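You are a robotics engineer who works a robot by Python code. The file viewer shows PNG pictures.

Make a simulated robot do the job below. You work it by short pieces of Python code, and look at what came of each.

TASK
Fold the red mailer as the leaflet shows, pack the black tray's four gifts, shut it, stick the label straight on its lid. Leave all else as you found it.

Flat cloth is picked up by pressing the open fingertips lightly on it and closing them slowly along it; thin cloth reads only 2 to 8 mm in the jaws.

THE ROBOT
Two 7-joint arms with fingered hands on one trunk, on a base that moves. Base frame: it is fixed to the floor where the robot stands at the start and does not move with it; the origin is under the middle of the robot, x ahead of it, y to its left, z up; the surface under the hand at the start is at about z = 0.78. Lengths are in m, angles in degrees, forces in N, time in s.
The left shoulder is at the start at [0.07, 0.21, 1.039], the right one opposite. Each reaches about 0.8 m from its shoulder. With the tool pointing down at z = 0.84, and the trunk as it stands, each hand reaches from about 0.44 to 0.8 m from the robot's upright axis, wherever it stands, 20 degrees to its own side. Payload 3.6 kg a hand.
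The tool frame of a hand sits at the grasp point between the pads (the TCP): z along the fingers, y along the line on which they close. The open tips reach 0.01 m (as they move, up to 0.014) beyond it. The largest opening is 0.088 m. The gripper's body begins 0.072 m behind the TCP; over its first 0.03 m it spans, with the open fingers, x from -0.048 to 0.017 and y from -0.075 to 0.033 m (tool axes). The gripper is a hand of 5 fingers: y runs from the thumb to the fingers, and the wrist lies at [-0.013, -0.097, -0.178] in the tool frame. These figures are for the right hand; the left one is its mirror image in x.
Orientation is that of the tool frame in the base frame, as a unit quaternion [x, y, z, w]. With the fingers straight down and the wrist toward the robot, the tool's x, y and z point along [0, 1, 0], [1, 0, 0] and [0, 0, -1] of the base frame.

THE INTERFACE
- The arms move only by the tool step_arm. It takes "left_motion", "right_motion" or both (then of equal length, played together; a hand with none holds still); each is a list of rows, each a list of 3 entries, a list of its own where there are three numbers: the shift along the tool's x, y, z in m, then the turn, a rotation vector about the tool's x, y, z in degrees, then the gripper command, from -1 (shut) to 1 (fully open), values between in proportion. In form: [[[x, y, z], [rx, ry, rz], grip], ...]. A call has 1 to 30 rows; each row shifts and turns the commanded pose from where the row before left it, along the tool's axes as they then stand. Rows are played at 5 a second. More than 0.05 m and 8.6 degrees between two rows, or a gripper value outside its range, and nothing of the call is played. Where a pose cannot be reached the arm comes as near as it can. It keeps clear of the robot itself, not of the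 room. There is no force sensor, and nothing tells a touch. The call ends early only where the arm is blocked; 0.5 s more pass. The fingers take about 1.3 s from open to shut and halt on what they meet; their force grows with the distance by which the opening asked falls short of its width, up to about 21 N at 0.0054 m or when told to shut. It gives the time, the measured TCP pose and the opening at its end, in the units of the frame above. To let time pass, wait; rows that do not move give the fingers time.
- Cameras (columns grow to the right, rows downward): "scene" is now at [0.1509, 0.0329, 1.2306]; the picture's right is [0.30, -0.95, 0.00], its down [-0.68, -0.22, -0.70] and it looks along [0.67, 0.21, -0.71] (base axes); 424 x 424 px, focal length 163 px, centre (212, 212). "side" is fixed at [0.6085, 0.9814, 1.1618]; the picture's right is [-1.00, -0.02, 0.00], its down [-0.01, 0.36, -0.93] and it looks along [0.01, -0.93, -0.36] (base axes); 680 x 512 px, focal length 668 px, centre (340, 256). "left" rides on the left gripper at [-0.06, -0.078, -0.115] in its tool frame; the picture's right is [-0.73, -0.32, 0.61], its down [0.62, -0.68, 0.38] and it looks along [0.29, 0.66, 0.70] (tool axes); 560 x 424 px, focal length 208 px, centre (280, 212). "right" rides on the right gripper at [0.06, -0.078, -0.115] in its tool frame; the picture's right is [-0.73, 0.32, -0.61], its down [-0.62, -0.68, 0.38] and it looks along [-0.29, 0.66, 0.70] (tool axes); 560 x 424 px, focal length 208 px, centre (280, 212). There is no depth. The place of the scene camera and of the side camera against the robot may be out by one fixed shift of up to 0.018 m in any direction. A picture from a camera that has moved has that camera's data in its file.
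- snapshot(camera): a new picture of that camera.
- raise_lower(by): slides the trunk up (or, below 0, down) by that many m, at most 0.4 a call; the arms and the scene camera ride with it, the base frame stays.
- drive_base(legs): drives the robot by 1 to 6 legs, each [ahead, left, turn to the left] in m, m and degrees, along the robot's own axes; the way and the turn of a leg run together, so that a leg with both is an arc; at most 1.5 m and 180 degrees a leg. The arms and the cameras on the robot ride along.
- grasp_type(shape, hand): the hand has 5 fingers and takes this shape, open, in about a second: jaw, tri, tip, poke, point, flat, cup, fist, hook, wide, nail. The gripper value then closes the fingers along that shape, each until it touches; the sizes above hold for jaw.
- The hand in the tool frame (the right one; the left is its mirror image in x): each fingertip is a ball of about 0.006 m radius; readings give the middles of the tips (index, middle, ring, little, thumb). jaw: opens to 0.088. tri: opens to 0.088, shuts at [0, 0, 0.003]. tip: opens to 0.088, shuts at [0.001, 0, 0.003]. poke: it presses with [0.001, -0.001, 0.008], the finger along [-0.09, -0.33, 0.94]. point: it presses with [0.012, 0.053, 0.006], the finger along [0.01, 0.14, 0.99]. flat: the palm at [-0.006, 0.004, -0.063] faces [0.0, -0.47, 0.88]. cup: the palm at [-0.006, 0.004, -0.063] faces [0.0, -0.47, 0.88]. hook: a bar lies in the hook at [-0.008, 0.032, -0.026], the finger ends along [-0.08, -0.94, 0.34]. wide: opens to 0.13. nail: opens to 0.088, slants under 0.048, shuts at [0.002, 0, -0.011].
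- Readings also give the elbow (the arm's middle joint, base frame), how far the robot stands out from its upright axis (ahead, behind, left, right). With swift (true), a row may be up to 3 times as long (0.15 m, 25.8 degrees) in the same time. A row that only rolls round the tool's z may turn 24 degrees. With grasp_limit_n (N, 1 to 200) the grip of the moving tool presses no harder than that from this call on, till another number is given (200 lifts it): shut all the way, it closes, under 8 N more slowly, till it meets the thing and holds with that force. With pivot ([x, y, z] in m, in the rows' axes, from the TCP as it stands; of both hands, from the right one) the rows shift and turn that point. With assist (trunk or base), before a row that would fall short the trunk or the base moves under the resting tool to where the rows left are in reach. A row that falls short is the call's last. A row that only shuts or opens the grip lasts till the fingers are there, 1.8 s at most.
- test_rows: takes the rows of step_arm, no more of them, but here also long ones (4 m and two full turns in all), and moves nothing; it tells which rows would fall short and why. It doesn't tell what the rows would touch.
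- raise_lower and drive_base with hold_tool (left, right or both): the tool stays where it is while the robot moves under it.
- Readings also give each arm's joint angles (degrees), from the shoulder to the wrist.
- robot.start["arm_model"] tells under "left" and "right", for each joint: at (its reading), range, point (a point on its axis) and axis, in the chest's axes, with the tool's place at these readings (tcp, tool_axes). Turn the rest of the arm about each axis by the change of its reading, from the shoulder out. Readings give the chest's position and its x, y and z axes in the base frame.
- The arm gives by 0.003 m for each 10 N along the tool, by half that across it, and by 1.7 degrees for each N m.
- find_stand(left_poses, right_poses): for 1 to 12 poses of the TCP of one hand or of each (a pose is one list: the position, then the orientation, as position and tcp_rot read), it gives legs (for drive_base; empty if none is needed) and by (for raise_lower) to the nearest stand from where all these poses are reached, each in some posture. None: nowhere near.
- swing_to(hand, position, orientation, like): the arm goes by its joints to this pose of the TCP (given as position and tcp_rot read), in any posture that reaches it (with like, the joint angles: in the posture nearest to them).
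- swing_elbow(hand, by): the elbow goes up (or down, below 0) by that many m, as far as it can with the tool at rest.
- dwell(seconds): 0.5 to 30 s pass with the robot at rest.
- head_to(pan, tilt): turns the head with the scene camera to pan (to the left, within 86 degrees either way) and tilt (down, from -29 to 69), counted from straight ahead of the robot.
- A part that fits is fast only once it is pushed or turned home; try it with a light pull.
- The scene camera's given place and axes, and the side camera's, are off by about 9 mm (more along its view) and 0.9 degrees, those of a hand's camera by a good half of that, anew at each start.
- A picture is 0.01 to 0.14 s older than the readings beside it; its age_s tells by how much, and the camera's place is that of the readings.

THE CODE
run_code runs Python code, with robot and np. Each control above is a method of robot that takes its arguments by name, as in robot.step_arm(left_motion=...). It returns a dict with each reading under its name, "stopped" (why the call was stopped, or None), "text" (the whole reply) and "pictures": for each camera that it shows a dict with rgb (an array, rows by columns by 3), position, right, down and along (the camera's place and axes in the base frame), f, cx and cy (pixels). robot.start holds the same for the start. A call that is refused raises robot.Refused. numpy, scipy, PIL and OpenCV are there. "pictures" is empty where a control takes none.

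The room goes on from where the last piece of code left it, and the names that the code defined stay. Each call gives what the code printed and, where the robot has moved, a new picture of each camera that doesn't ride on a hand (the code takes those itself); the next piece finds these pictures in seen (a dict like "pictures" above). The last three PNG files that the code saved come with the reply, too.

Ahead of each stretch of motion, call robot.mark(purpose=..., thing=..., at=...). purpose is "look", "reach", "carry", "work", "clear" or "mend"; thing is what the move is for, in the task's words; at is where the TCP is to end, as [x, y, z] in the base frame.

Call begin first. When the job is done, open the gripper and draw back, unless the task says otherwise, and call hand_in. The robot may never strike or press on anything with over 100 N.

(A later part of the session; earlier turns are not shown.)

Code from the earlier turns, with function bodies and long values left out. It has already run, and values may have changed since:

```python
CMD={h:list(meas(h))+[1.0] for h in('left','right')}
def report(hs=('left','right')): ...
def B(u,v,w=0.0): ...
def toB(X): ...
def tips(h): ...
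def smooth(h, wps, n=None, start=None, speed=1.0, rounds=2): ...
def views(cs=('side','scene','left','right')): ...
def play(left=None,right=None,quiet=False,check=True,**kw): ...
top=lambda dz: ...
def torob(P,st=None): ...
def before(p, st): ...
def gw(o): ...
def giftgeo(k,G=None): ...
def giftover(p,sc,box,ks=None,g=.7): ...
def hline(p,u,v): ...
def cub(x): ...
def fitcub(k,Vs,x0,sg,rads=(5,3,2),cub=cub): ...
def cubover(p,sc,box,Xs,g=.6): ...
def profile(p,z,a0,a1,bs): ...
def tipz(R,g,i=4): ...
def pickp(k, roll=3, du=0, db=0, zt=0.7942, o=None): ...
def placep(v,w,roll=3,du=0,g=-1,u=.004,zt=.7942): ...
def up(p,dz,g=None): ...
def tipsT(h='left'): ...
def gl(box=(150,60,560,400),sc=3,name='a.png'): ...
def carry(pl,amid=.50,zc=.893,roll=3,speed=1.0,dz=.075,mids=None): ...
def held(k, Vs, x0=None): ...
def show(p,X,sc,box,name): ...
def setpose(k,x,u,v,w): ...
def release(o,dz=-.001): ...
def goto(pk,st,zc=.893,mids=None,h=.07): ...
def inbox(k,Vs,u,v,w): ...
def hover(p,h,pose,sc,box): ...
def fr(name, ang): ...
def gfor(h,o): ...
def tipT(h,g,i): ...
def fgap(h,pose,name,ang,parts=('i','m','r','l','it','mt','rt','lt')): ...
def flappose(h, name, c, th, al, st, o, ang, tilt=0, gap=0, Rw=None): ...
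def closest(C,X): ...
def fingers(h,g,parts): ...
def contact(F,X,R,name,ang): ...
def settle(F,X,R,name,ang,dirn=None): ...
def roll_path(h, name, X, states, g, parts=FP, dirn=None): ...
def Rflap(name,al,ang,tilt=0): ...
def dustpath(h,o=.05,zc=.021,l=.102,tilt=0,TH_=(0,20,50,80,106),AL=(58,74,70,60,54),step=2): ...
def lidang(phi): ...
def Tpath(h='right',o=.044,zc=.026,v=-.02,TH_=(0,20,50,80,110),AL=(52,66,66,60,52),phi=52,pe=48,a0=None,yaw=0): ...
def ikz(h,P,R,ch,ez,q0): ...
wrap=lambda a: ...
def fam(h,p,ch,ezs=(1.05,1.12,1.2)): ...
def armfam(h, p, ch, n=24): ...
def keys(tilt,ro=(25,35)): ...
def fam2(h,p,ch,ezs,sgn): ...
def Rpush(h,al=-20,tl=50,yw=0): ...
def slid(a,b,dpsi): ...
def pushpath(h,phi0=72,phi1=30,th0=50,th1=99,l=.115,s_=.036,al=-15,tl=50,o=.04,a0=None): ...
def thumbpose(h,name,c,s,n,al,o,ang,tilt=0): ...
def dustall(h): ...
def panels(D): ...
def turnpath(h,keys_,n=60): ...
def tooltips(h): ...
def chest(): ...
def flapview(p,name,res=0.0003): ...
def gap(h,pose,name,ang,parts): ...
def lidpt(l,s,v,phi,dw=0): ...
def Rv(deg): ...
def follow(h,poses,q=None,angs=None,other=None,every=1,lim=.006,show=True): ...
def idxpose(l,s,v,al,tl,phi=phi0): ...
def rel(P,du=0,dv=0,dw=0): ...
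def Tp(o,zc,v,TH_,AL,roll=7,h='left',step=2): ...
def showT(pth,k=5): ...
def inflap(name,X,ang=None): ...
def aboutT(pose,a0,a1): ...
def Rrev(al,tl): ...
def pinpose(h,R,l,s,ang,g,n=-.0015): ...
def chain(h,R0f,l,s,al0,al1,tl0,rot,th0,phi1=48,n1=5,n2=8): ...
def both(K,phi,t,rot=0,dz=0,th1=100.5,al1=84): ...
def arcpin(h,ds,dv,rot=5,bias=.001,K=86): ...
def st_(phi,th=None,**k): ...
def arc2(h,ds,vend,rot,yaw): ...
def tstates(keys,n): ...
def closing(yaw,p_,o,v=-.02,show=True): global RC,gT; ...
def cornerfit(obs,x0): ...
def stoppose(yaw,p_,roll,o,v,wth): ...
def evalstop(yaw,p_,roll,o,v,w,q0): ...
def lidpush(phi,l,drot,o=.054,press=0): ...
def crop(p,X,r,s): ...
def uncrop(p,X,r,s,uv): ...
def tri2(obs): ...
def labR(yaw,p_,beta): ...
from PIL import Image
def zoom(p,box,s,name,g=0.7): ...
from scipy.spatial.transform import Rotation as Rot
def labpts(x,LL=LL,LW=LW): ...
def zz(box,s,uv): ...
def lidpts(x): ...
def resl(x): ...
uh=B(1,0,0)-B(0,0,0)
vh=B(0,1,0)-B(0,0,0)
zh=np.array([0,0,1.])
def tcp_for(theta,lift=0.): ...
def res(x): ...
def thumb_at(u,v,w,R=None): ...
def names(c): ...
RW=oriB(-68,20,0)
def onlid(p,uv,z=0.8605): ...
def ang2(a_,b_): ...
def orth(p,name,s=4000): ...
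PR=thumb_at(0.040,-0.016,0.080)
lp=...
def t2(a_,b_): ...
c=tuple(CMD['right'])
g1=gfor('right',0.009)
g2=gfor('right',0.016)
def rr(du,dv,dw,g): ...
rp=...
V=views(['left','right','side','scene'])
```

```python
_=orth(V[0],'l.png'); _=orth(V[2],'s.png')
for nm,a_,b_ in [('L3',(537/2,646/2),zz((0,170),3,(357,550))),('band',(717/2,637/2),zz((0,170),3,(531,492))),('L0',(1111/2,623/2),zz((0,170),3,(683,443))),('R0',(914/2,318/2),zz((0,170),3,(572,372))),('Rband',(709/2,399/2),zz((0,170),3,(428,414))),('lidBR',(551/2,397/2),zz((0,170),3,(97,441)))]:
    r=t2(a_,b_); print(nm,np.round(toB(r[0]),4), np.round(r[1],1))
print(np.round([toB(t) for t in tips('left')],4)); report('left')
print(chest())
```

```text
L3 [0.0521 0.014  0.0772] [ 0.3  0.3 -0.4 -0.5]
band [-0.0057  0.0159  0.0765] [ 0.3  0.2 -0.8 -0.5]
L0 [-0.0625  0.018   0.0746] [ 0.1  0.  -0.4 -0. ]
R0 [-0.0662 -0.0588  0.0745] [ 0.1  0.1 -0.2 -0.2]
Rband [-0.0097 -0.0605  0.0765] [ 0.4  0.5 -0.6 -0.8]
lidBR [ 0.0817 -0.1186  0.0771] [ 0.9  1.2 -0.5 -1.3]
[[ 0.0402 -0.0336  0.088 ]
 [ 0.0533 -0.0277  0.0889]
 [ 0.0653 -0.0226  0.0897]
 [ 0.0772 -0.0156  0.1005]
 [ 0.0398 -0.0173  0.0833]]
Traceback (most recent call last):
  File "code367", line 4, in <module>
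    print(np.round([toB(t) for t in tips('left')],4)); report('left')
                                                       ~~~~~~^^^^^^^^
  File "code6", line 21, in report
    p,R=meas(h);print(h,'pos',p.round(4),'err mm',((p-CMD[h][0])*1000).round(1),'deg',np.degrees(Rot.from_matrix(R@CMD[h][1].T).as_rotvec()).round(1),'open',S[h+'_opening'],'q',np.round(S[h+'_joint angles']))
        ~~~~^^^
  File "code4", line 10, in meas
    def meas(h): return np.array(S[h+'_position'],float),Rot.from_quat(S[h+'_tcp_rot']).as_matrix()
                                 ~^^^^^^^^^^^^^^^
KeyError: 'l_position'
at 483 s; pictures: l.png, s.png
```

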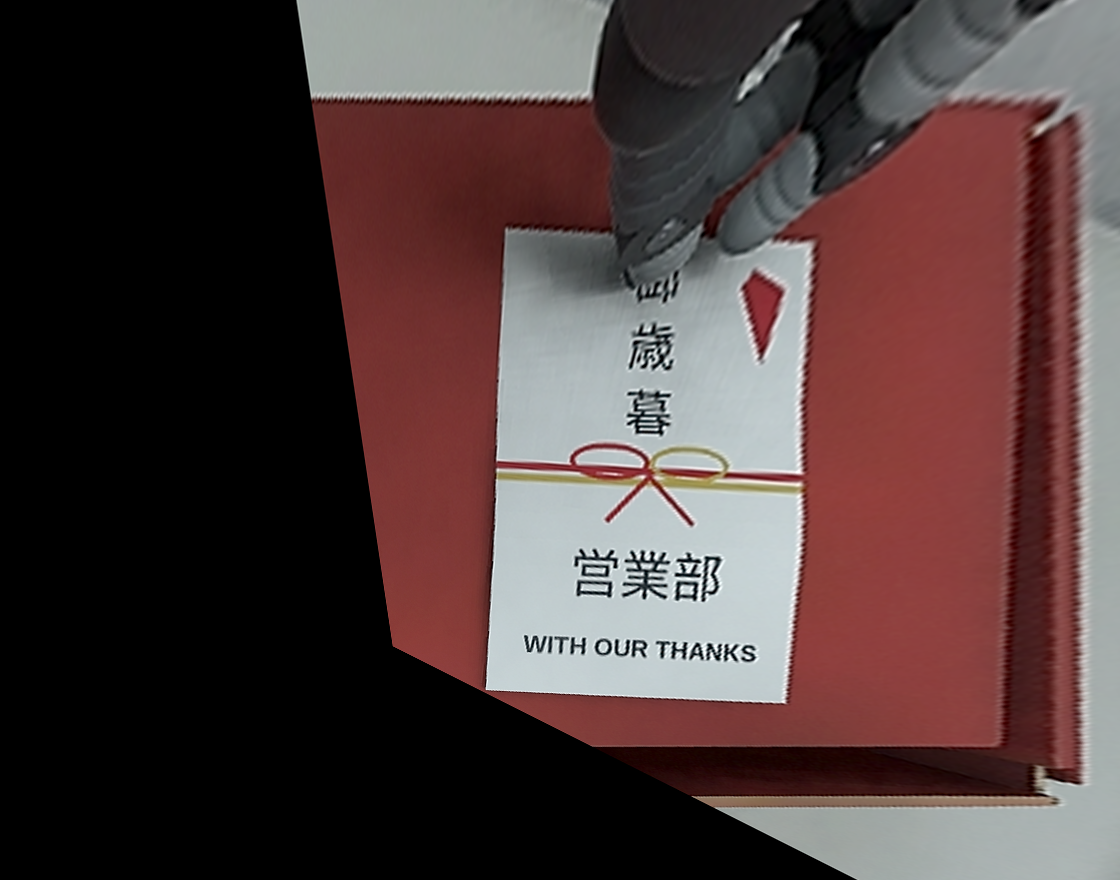

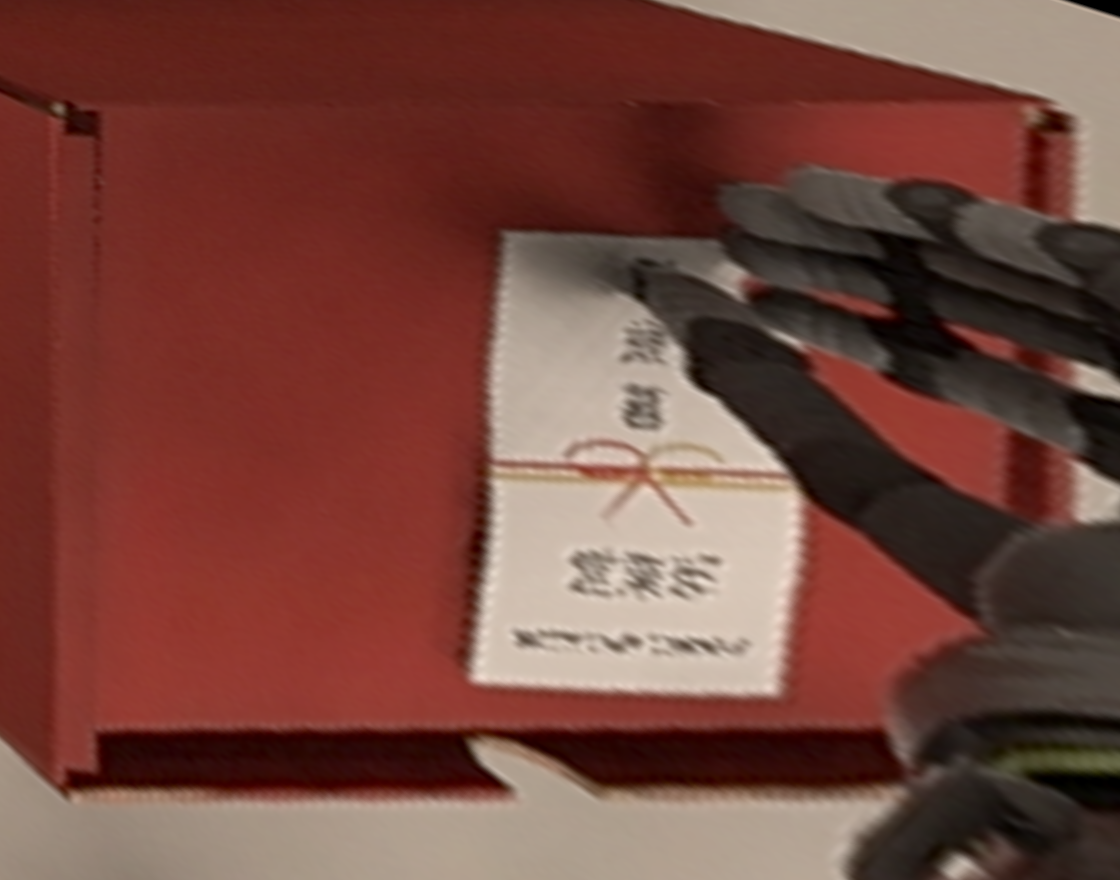

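```python
report(['left'])
lp=[thumb_at(0.043,-0.0155,0.080),thumb_at(0.046,-0.015,0.080),thumb_at(0.049,-0.0145,0.080)]
r=follow('left',lp,every=2)
robot.mark(purpose='work',thing='label',at=[float(x) for x in lp[-1][0]])
play(left=lp)
print(np.round([toB(t) for t in tips('left')],4))
V=views(['left','right','side','scene'])
_=orth(V[0],'l.png'); _=orth(V[2],'s.png'); zoom(V[2],(0,230,340,510),3,'r.png')
```

```text
left pos [0.8262 0.4224 0.8715] err mm [ 0.5 -1.4  2.4] deg [-0.1  0.2 -0.3] open 0.0043 q [ 53.  10. -54.  39.  90. -30. -53.]
0 [ 0.045 -0.022  0.086] [ 54   9 -51  35  92 -31 -58]  {} 
2 [ 0.051 -0.021  0.086] [ 55   7 -50  30  94 -32 -62]  {} 
left pos [0.8311 0.4284 0.8745] err mm [-0.  -2.7  5.4] deg [-0.1  0.2 -0.1] open 0.0011 q [ 54.   8. -51.  34.  92. -32. -58.]
[[ 0.0479 -0.0326  0.091 ]
 [ 0.061  -0.0267  0.0919]
 [ 0.073  -0.0215  0.0927]
 [ 0.0849 -0.0146  0.1035]
 [ 0.0453 -0.0163  0.0841]]
at 485 s; pictures: scene, side, l.png, s.png, r.png
```

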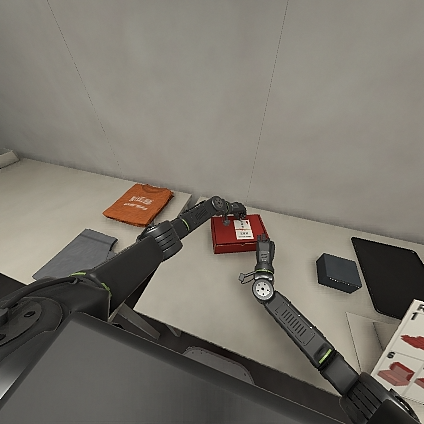

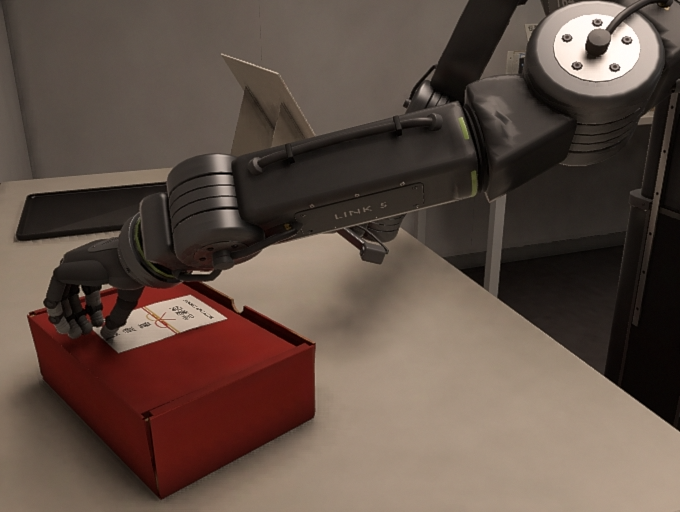

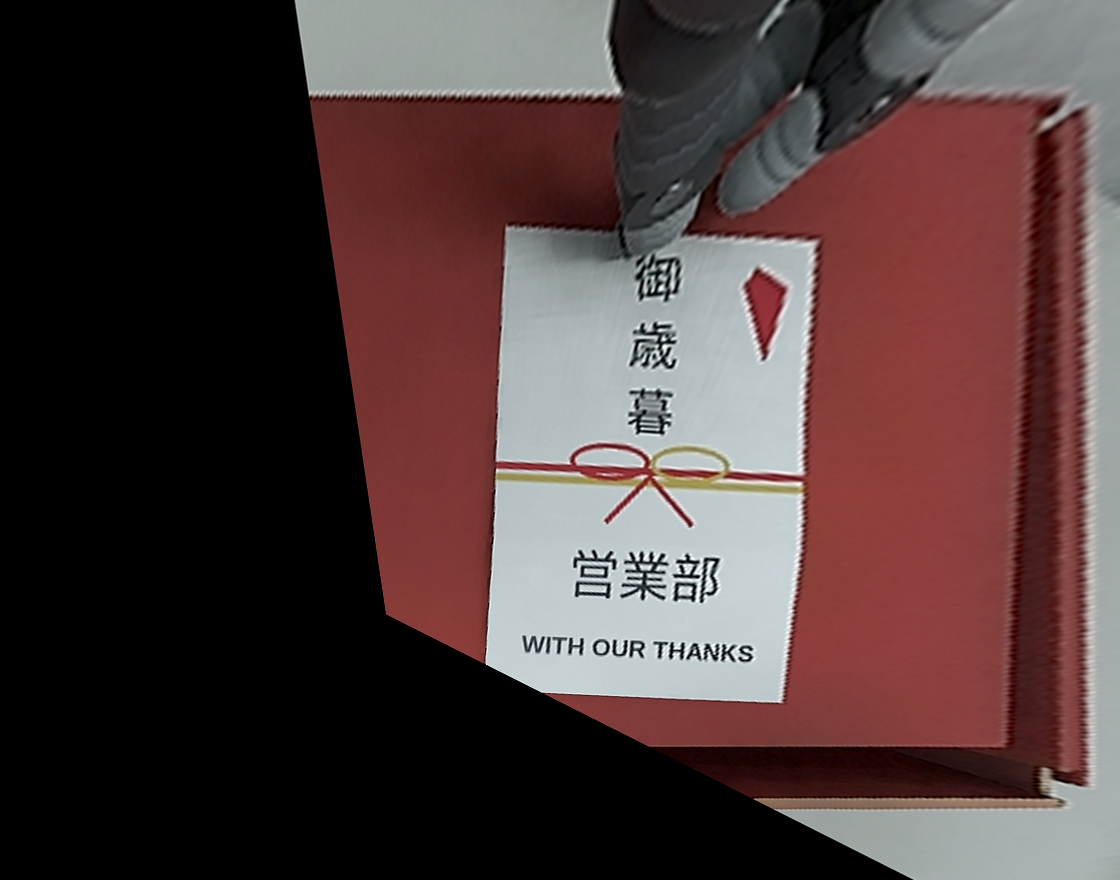

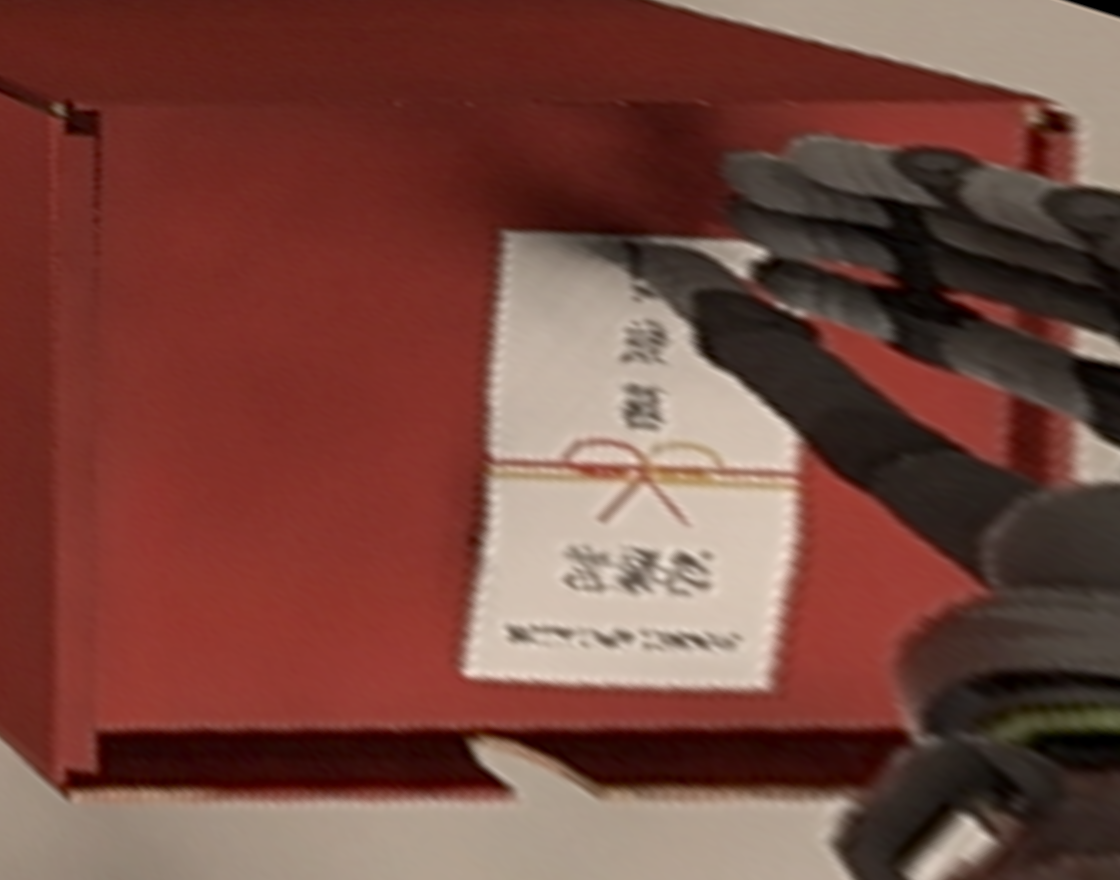

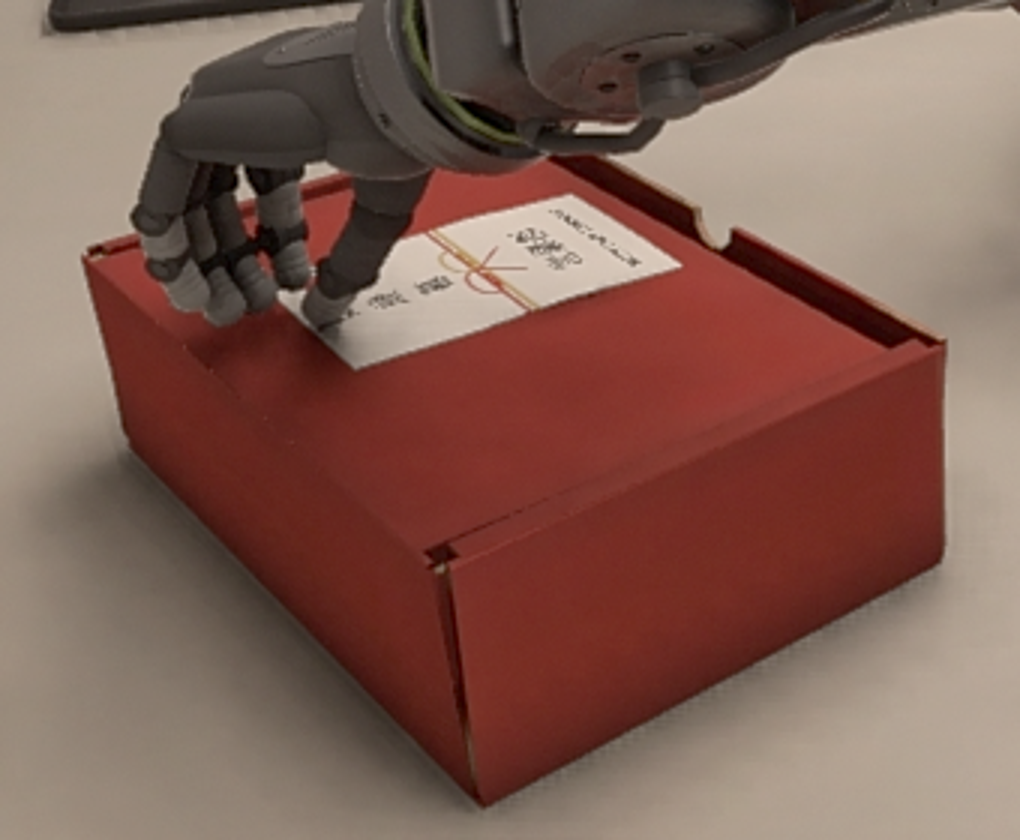

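```python
def dab(u0,v0,u1,v1,w1):
    return [thumb_at(u0+(u1-u0)*0.15,v0+(v1-v0)*0.15,0.091),thumb_at(u0+(u1-u0)*0.6,v0+(v1-v0)*0.6,0.094),thumb_at(u1,v1,0.089),thumb_at(u1,v1,0.081),thumb_at(u1,v1,w1),thumb_at(u1,v1,w1),thumb_at(u1,v1,w1)]
lp=[thumb_at(0.048,-0.015,0.087)]+dab(0.048,-0.015,-0.012,-0.019,0.0755)
robot.mark(purpose='work',thing='label',at=[float(x) for x in lp[-1][0]])
play(left=lp)
print(np.round([toB(t) for t in tips('left')],4))
V=views(['left','right','side','scene'])
zoom(V[2],(0,230,340,510),3,'r.png'); zoom(V[0],(0,0,560,424),2,'l.png',0.8)
lp=[thumb_at(-0.012,-0.019,0.084)]+dab(-0.012,-0.019,-0.048,-0.017,0.074)
robot.mark(purpose='work',thing='label',at=[float(x) for x in lp[-1][0]])
play(left=lp)
print(np.round([toB(t) for t in tips('left')],4))
V=views(['left','right','side','scene'])
zoom(V[2],(0,230,340,510),3,'s.png')
```

```text
left pos [0.7899 0.3859 0.8684] err mm [-0.2  0.1  3.8] deg [ 0.  -0.  -0.1] open 0.0038 q [ 49.  20. -64.  62.  72. -24. -23.]
[[-0.0112 -0.035   0.0849]
 [ 0.0019 -0.029   0.0859]
 [ 0.0138 -0.0239  0.0867]
 [ 0.0257 -0.0169  0.0976]
 [-0.0114 -0.0202  0.0807]]
left pos [0.7603 0.3617 0.8669] err mm [-2.3 -0.7  3.8] deg [-0.1  0.1 -0.1] open 0.0055 q [ 45.  23. -64.  73.  56. -26.  -7.]
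[[-0.0494 -0.0321  0.0834]
 [-0.0363 -0.0261  0.0843]
 [-0.0243 -0.021   0.0852]
 [-0.0124 -0.014   0.096 ]
 [-0.0499 -0.0173  0.0803]]
at 489 s; pictures: scene, side, r.png, l.png, s.png
```

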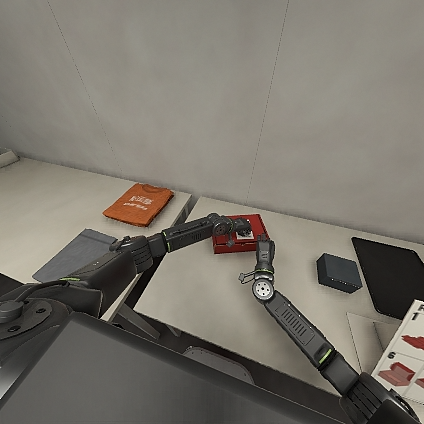

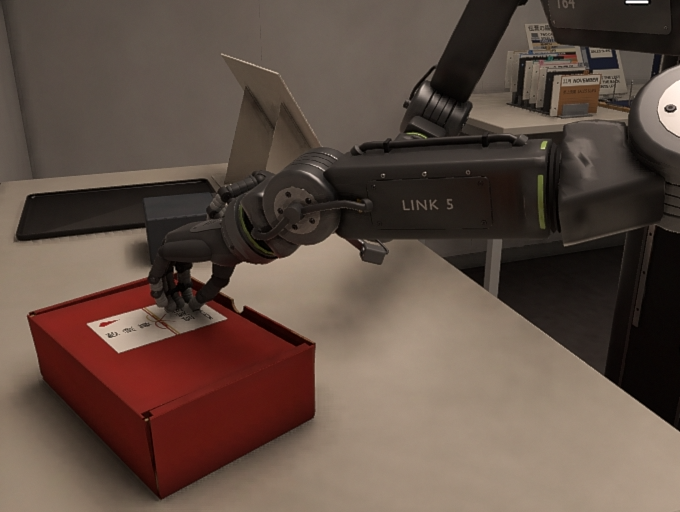

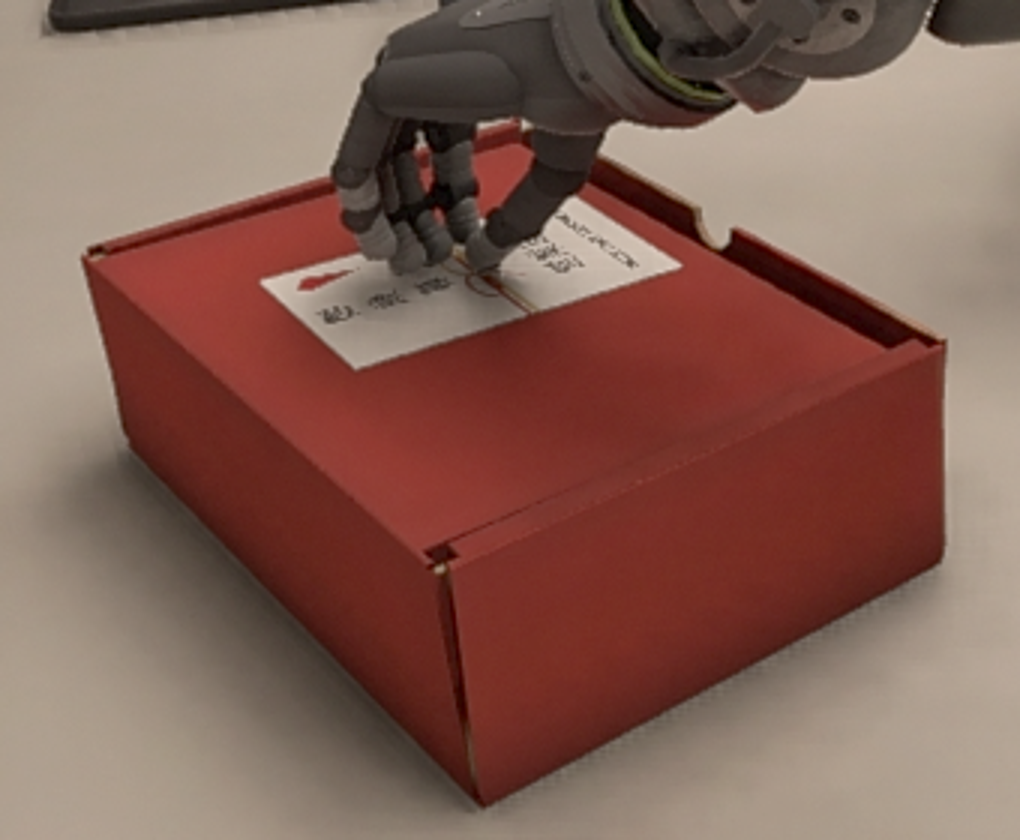

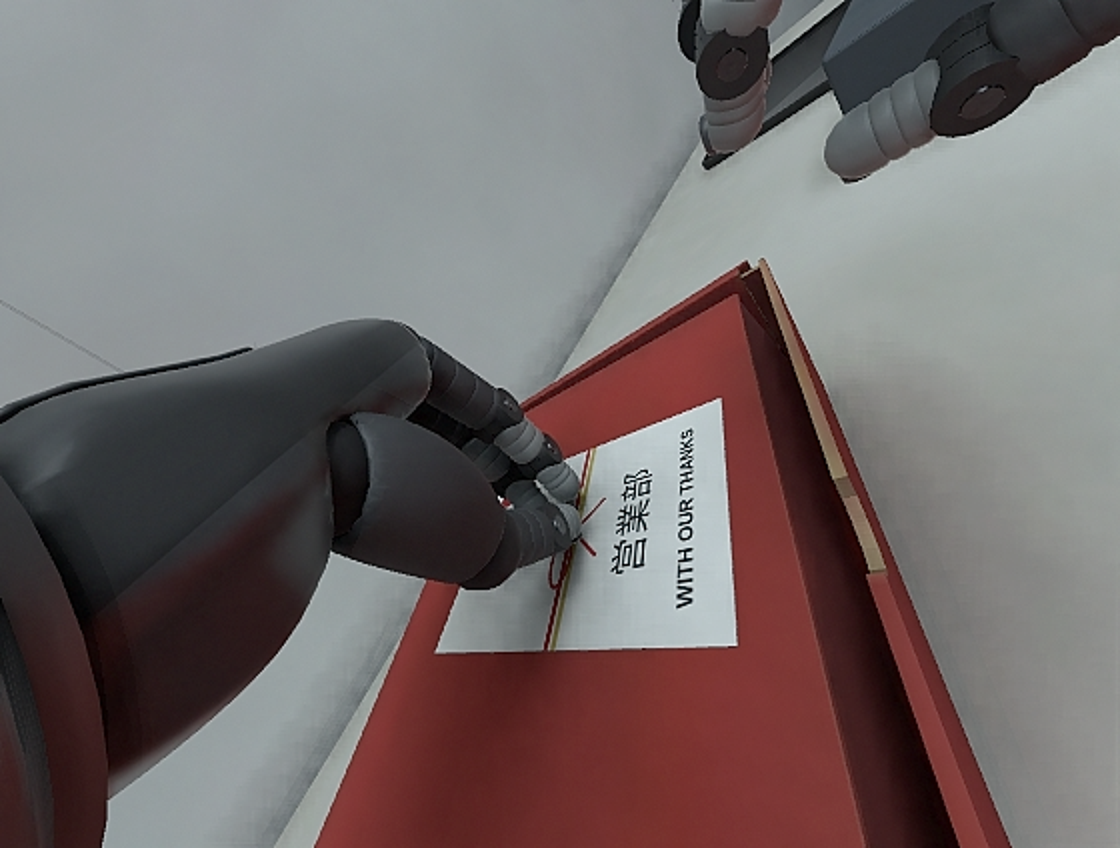

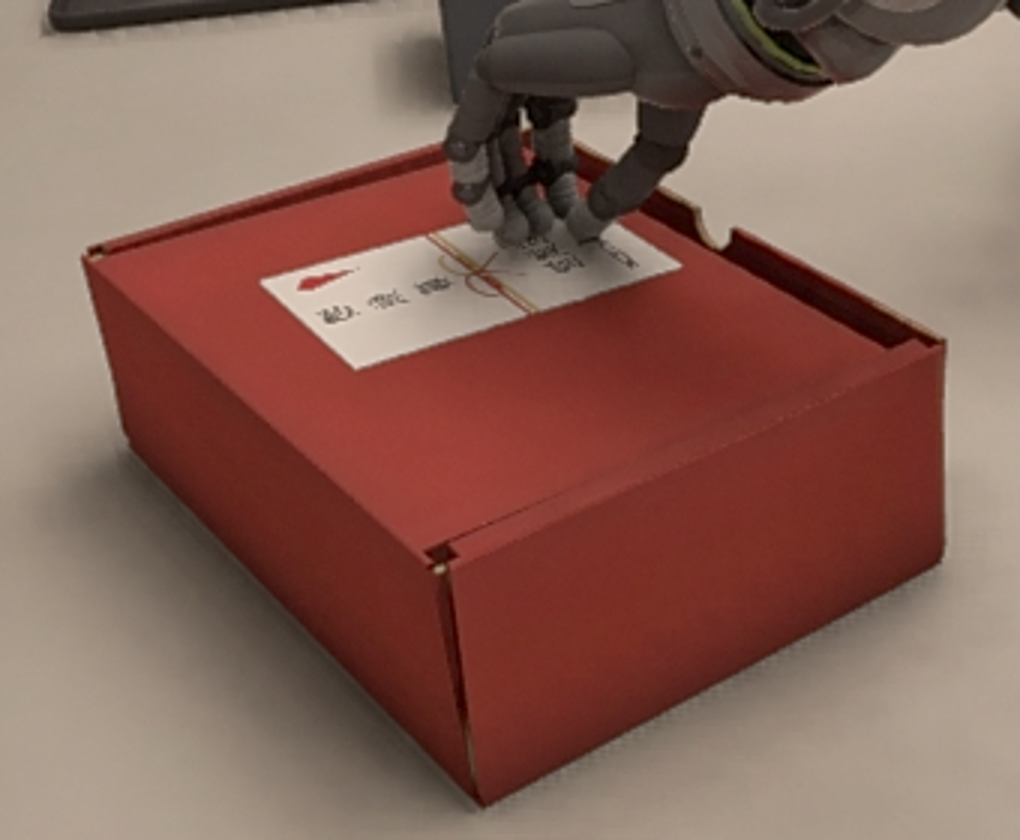

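```python
def dab2(a_,b_,w1):
    (u0,v0),(u1,v1)=a_,b_; d=np.hypot(u1-u0,v1-v0)
    mids=[0.5] if d<0.05 else [0.3,0.7]
    return [thumb_at(u0,v0,0.086)]+[thumb_at(u0+(u1-u0)*t,v0+(v1-v0)*t,0.093) for t in mids]+[thumb_at(u1,v1,0.088),thumb_at(u1,v1,0.080),thumb_at(u1,v1,w1),thumb_at(u1,v1,w1)]
pts=[(-0.048,-0.017),(-0.050,0.005),(0.036,0.002),(0.030,-0.042),(-0.054,-0.040)]
lp1=dab2(pts[0],pts[1],0.075)+dab2(pts[1],pts[2],0.0765)
lp2=dab2(pts[2],pts[3],0.0765)+dab2(pts[3],pts[4],0.075)
c=tuple(CMD['right'])
REND=(B(-0.20,-0.17,0.18),Rot.from_euler('Z',-14,degrees=True).as_matrix()@c[1],1.0)
rp=smooth('right',[REND],n=9)
rp=rp+[rp[-1]]*(len(lp1)-len(rp))
r=follow('right',rp,every=4); r=follow('left',lp1+lp2,every=6)
robot.mark(purpose='work',thing='label',at=[float(x) for x in lp1[-1][0]])
play(left=lp1,right=rp)
print(np.round([toB(t) for t in tips('left')],4)[[0,4]])
V=views(['left','right','side','scene'])
zoom(V[2],(0,230,340,510),3,'s.png')
```

```text
0 [-0.127 -0.076  0.134] [ 15  22 -54  92  97  49 -85]  {} 
4 [-0.163 -0.123  0.157] [ 10  28 -50 102 102  53 -91]  {} 
8 [-0.2  -0.17  0.18] [  5  34 -43 110 106  56 -95]  {} 
12 [-0.2  -0.17  0.18] [  5  34 -43 110 106  56 -95]  {} 
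0 [-0.046 -0.023  0.092] [ 45  23 -63  73  56 -26  -7]  {} 
6 [-0.048 -0.001  0.092] [ 44  27 -63  77  56 -26  -7]  {} 
12 [ 0.038 -0.004  0.082] [ 51  14 -53  44  89 -30 -52]  {} 
18 [ 0.032 -0.048  0.082] [ 54   5 -52  32  90 -29 -56]  {} 
24 [-0.052 -0.046  0.081] [ 42  16 -56  68  53 -29 -13]  {} 
25 [-0.052 -0.046  0.081] [ 42  16 -56  68  53 -29 -13]  {} 
left pos [0.8119 0.4342 0.8699] err mm [1.6 0.1 4.3] deg [ 0.  -0.  -0.1] open 0.0022 q [ 53.  16. -60.  46.  93. -28. -49.]
right pos [0.7525 0.1492 0.9634] err mm [ 0.3 -0.3 -0.1] deg [0.3 0.1 0.2] open 0.0833 q [  5.  35. -44. 110. 106.  57. -94.]
[[ 0.038  -0.0152  0.0864]
 [ 0.0368 -0.0015  0.0819]]
at 492 s; pictures: scene, side, s.png
```

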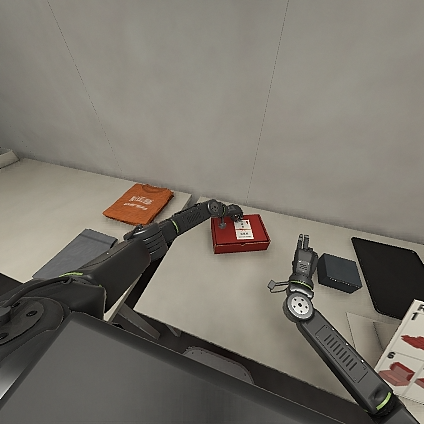

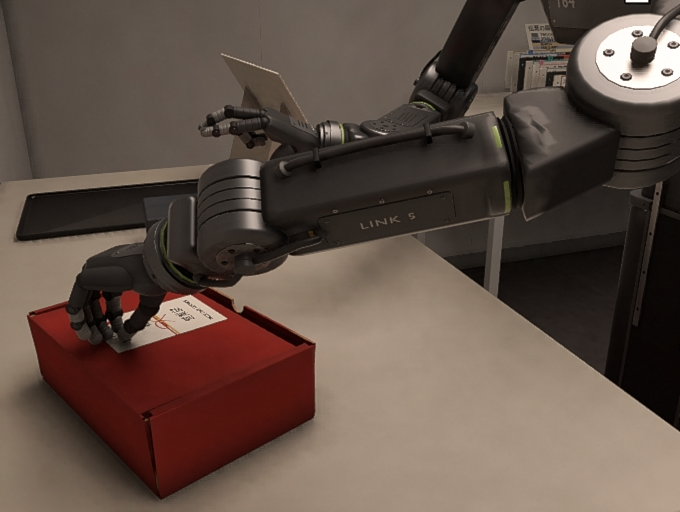

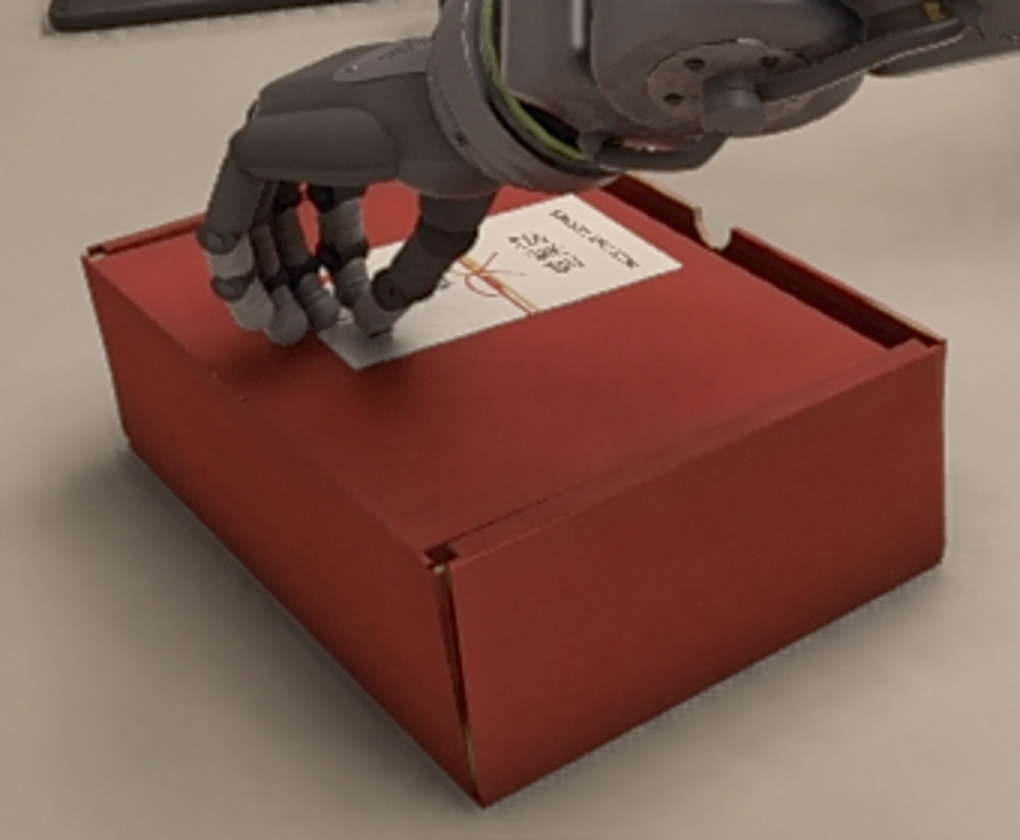

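```python
robot.mark(purpose='work',thing='label',at=[float(x) for x in lp2[-1][0]])
play(left=lp2)
print(np.round([toB(t) for t in tips('left')],4)[[0,4]])
c=tuple(CMD['left'])
LEND=(B(-0.06,0.17,0.21),RW,1.0)
lp=[up(c,0.012),up(c,0.03)]
lp+=smooth('left',[(B(-0.055,0.03,0.17),RW,-0.2),LEND],n=9,start=lp[-1])
r=follow('left',lp,every=5)
robot.mark(purpose='clear',thing='red mailer',at=[float(x) for x in LEND[0]])
play(left=lp)
V=views(['left','right','side','scene'])
zoom(V[2],(0,230,340,510),3,'s.png'); zoom(V[0],(0,0,560,424),2,'l.png',0.8); zoom(V[1],(0,0,560,424),2,'r.png',0.8)
```

```text
left pos [0.7745 0.3414 0.8684] err mm [ 0.3 -0.2  4.3] deg [ 0.  -0.  -0.1] open 0.0035 q [ 49.  20. -70.  70.  53. -23.   0.]
[[-0.0531 -0.0566  0.0849]
 [-0.0528 -0.0417  0.0809]]
0 [-0.052 -0.046  0.093] [ 49  21 -70  70  53 -24   1]  {} 
5 [-0.055  0.042  0.171] [ 50  40 -65  96  55 -32   6]  {} 
10 [-0.06  0.17  0.21] [ 48  64 -63 110  76 -28  -7]  {} 
left pos [0.6192 0.491  0.9934] err mm [ 0.2 -1.2 -0.1] deg [ 0.1  0.1 -0.1] open 0.0934 q [ 48.  65. -63. 111.  75. -28.  -6.]
at 498 s; pictures: scene, side, s.png, l.png, r.png
```

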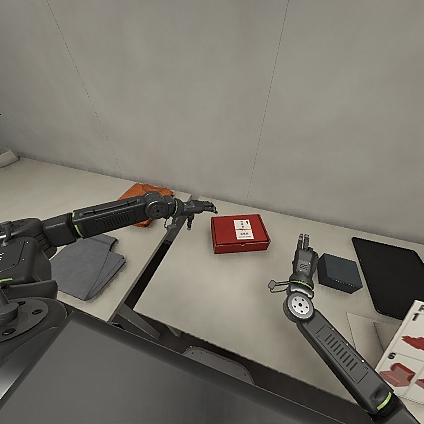

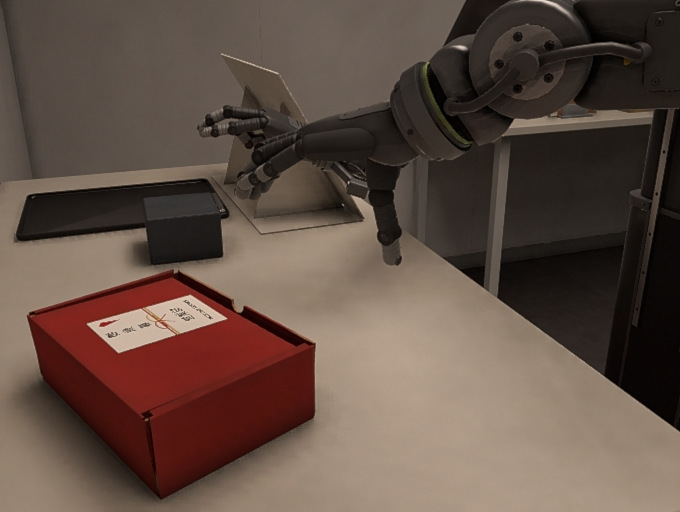

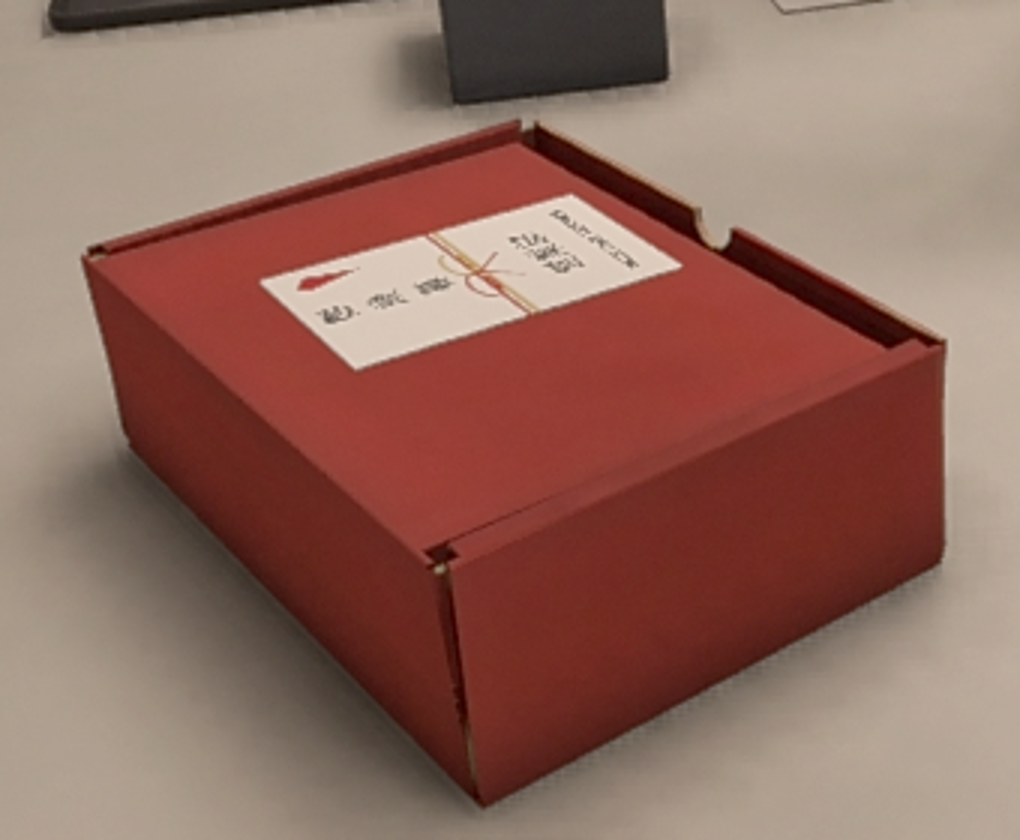

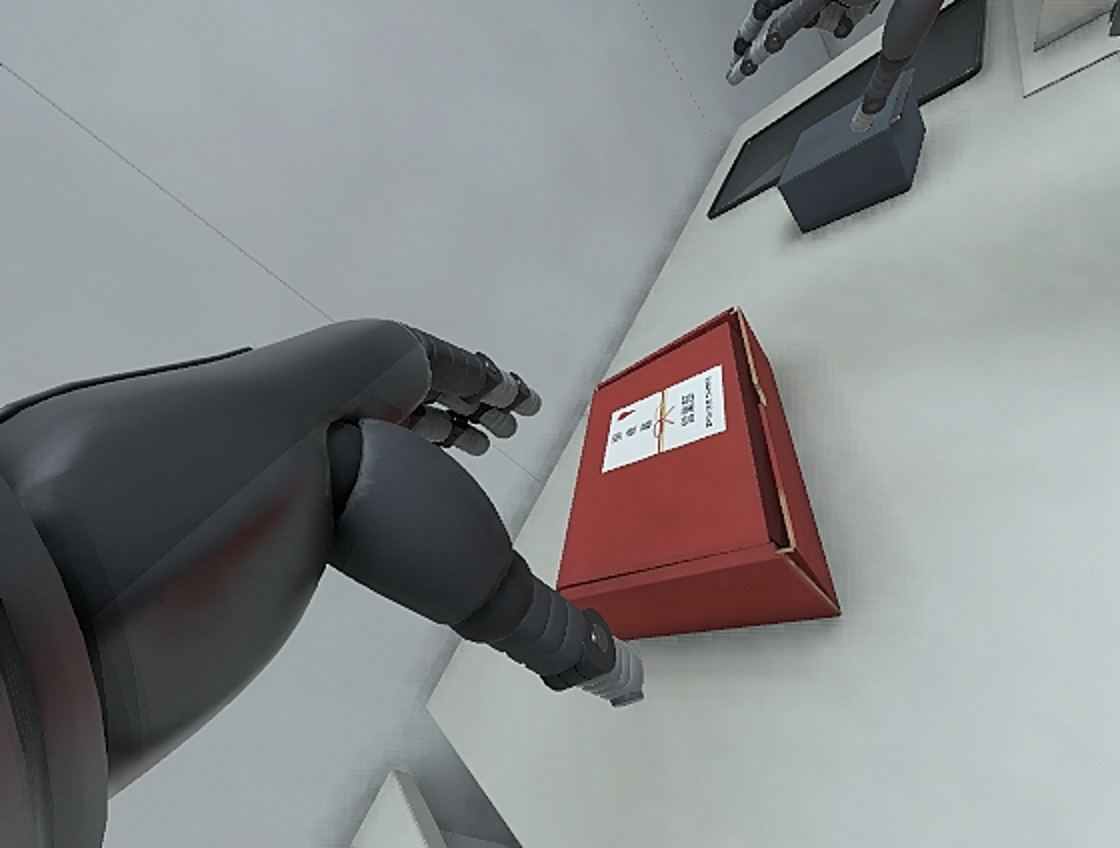

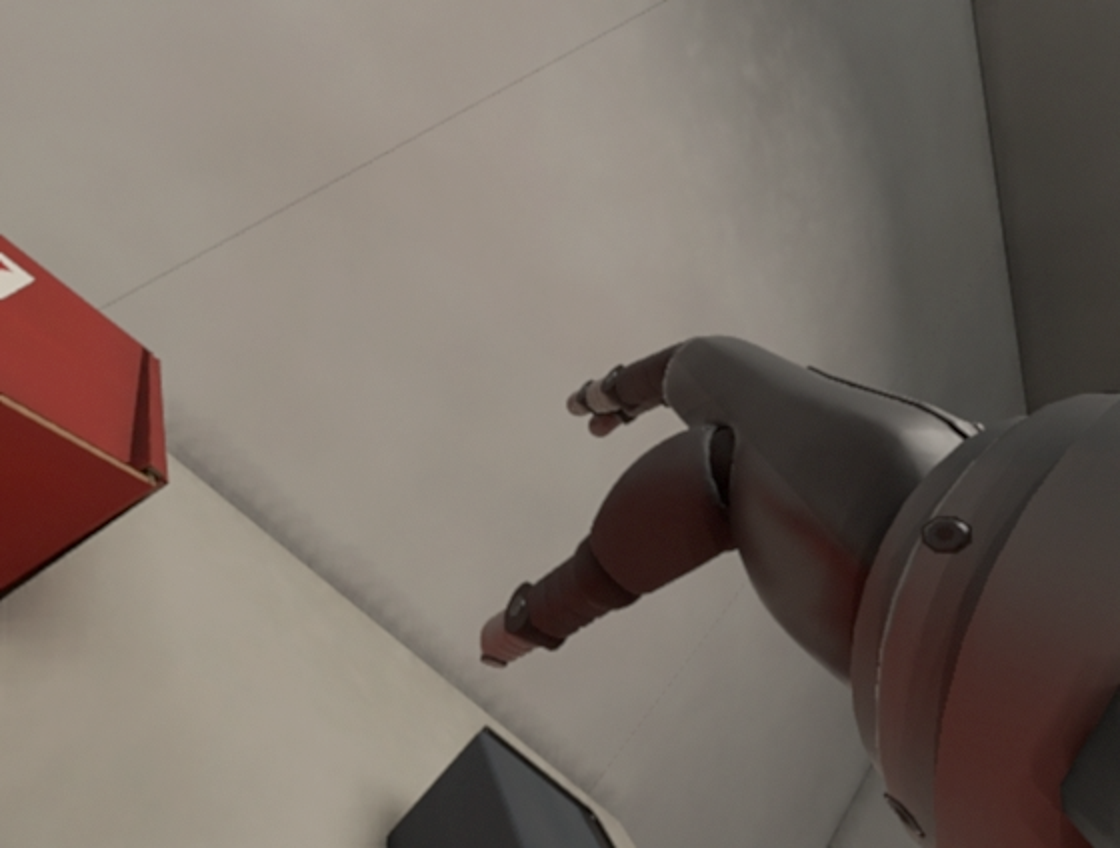

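```python
V=views(['left','right','side','scene'])
for nm,a_,b_ in [('L3',(602/2,474/2),zz((0,230),3,(356,370))),('R3',(612/2,412/2),zz((0,230),3,(260,279))),('L0',(726/2,430/2),zz((0,230),3,(683,267))),('R0',(721/2,364/2),zz((0,230),3,(571,193))),('lidFR',(729/2,322/2),zz((0,230),3,(521,141)))]:
    r=t2(a_,b_); print(nm,np.round(toB(r[0]),4), np.round(r[1],1))
a1=orth(V[0],'l.png'); 
s0=robot.start['pictures']['side']['rgb']
both=np.concatenate([s0,V[2]['rgb']],1)
Image.fromarray((255*(both/255.)**0.75).astype(np.uint8)).save('s.png')
```

```text
L3 [0.0522 0.0144 0.0768] [-0.2 -0.2  0.1  0.1]
R3 [ 0.0484 -0.0632  0.0777] [ 0.1  0.1 -0.  -0.1]
L0 [-0.0632  0.0175  0.0726] [ 0.  0. -0. -0.]
R0 [-0.0668 -0.0602  0.0731] [-0.1 -0.1  0.1  0.1]
lidFR [-0.0793 -0.1179  0.072 ] [-0.3 -0.4  0.1  0.3]
at 498 s; pictures: l.png, s.png
```

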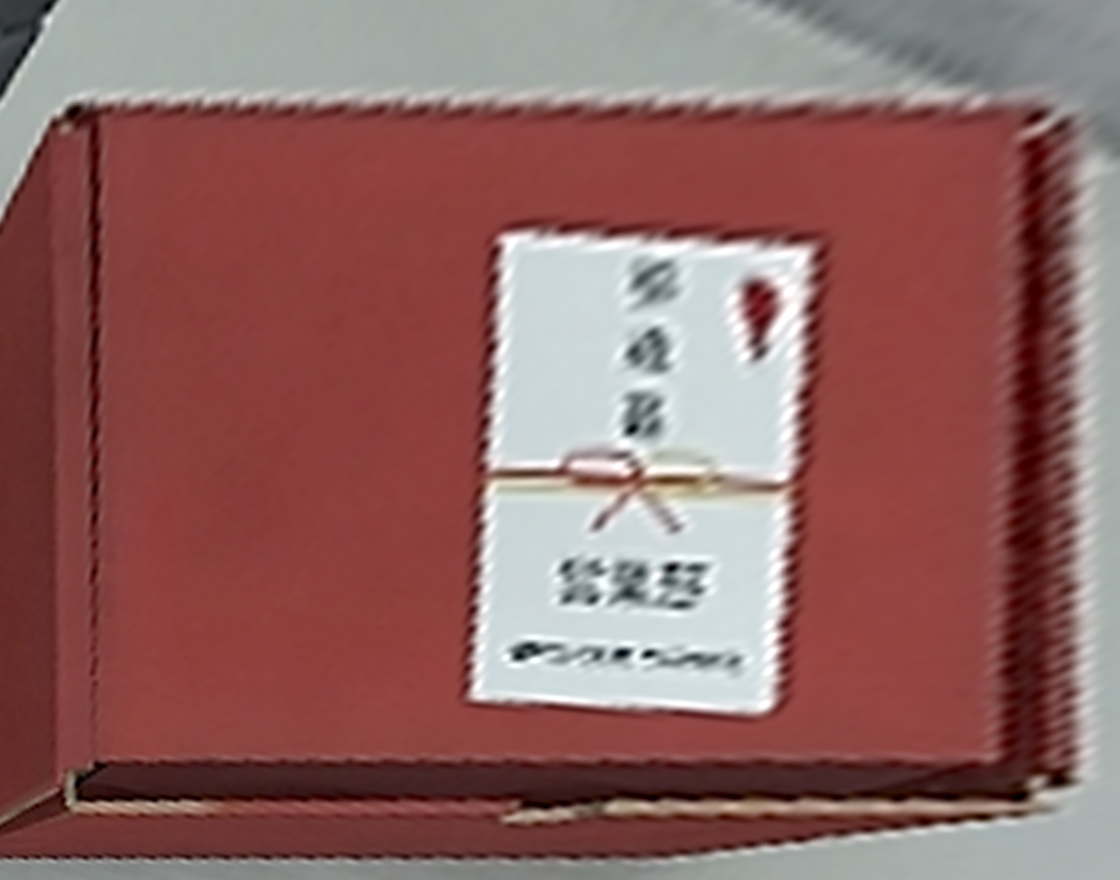

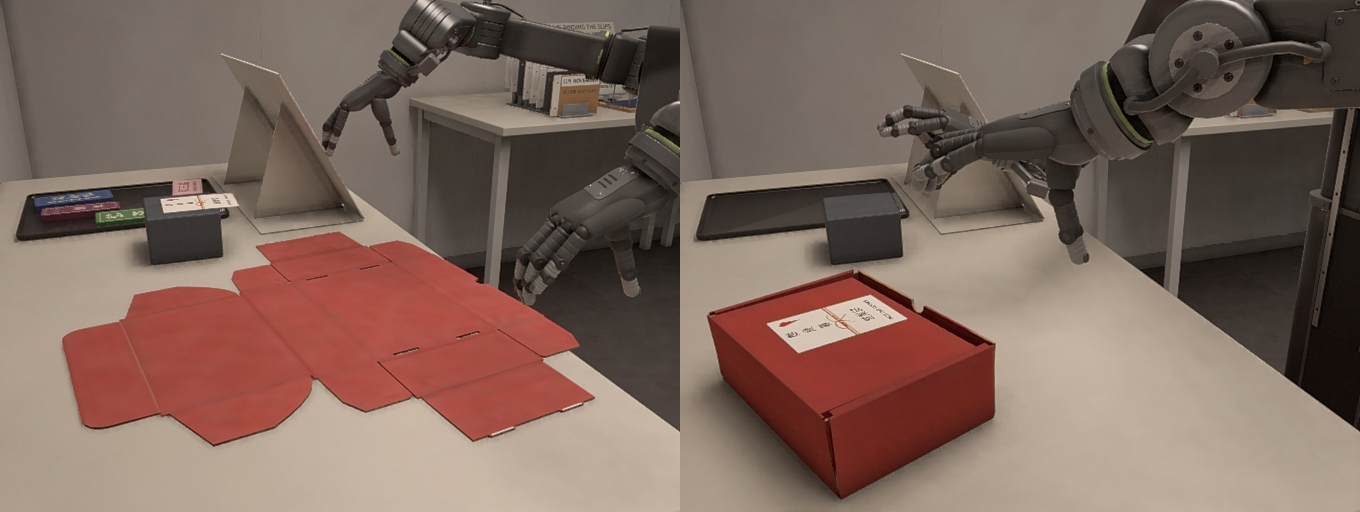

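Request:
hand_in()

```text
Handed in.
```

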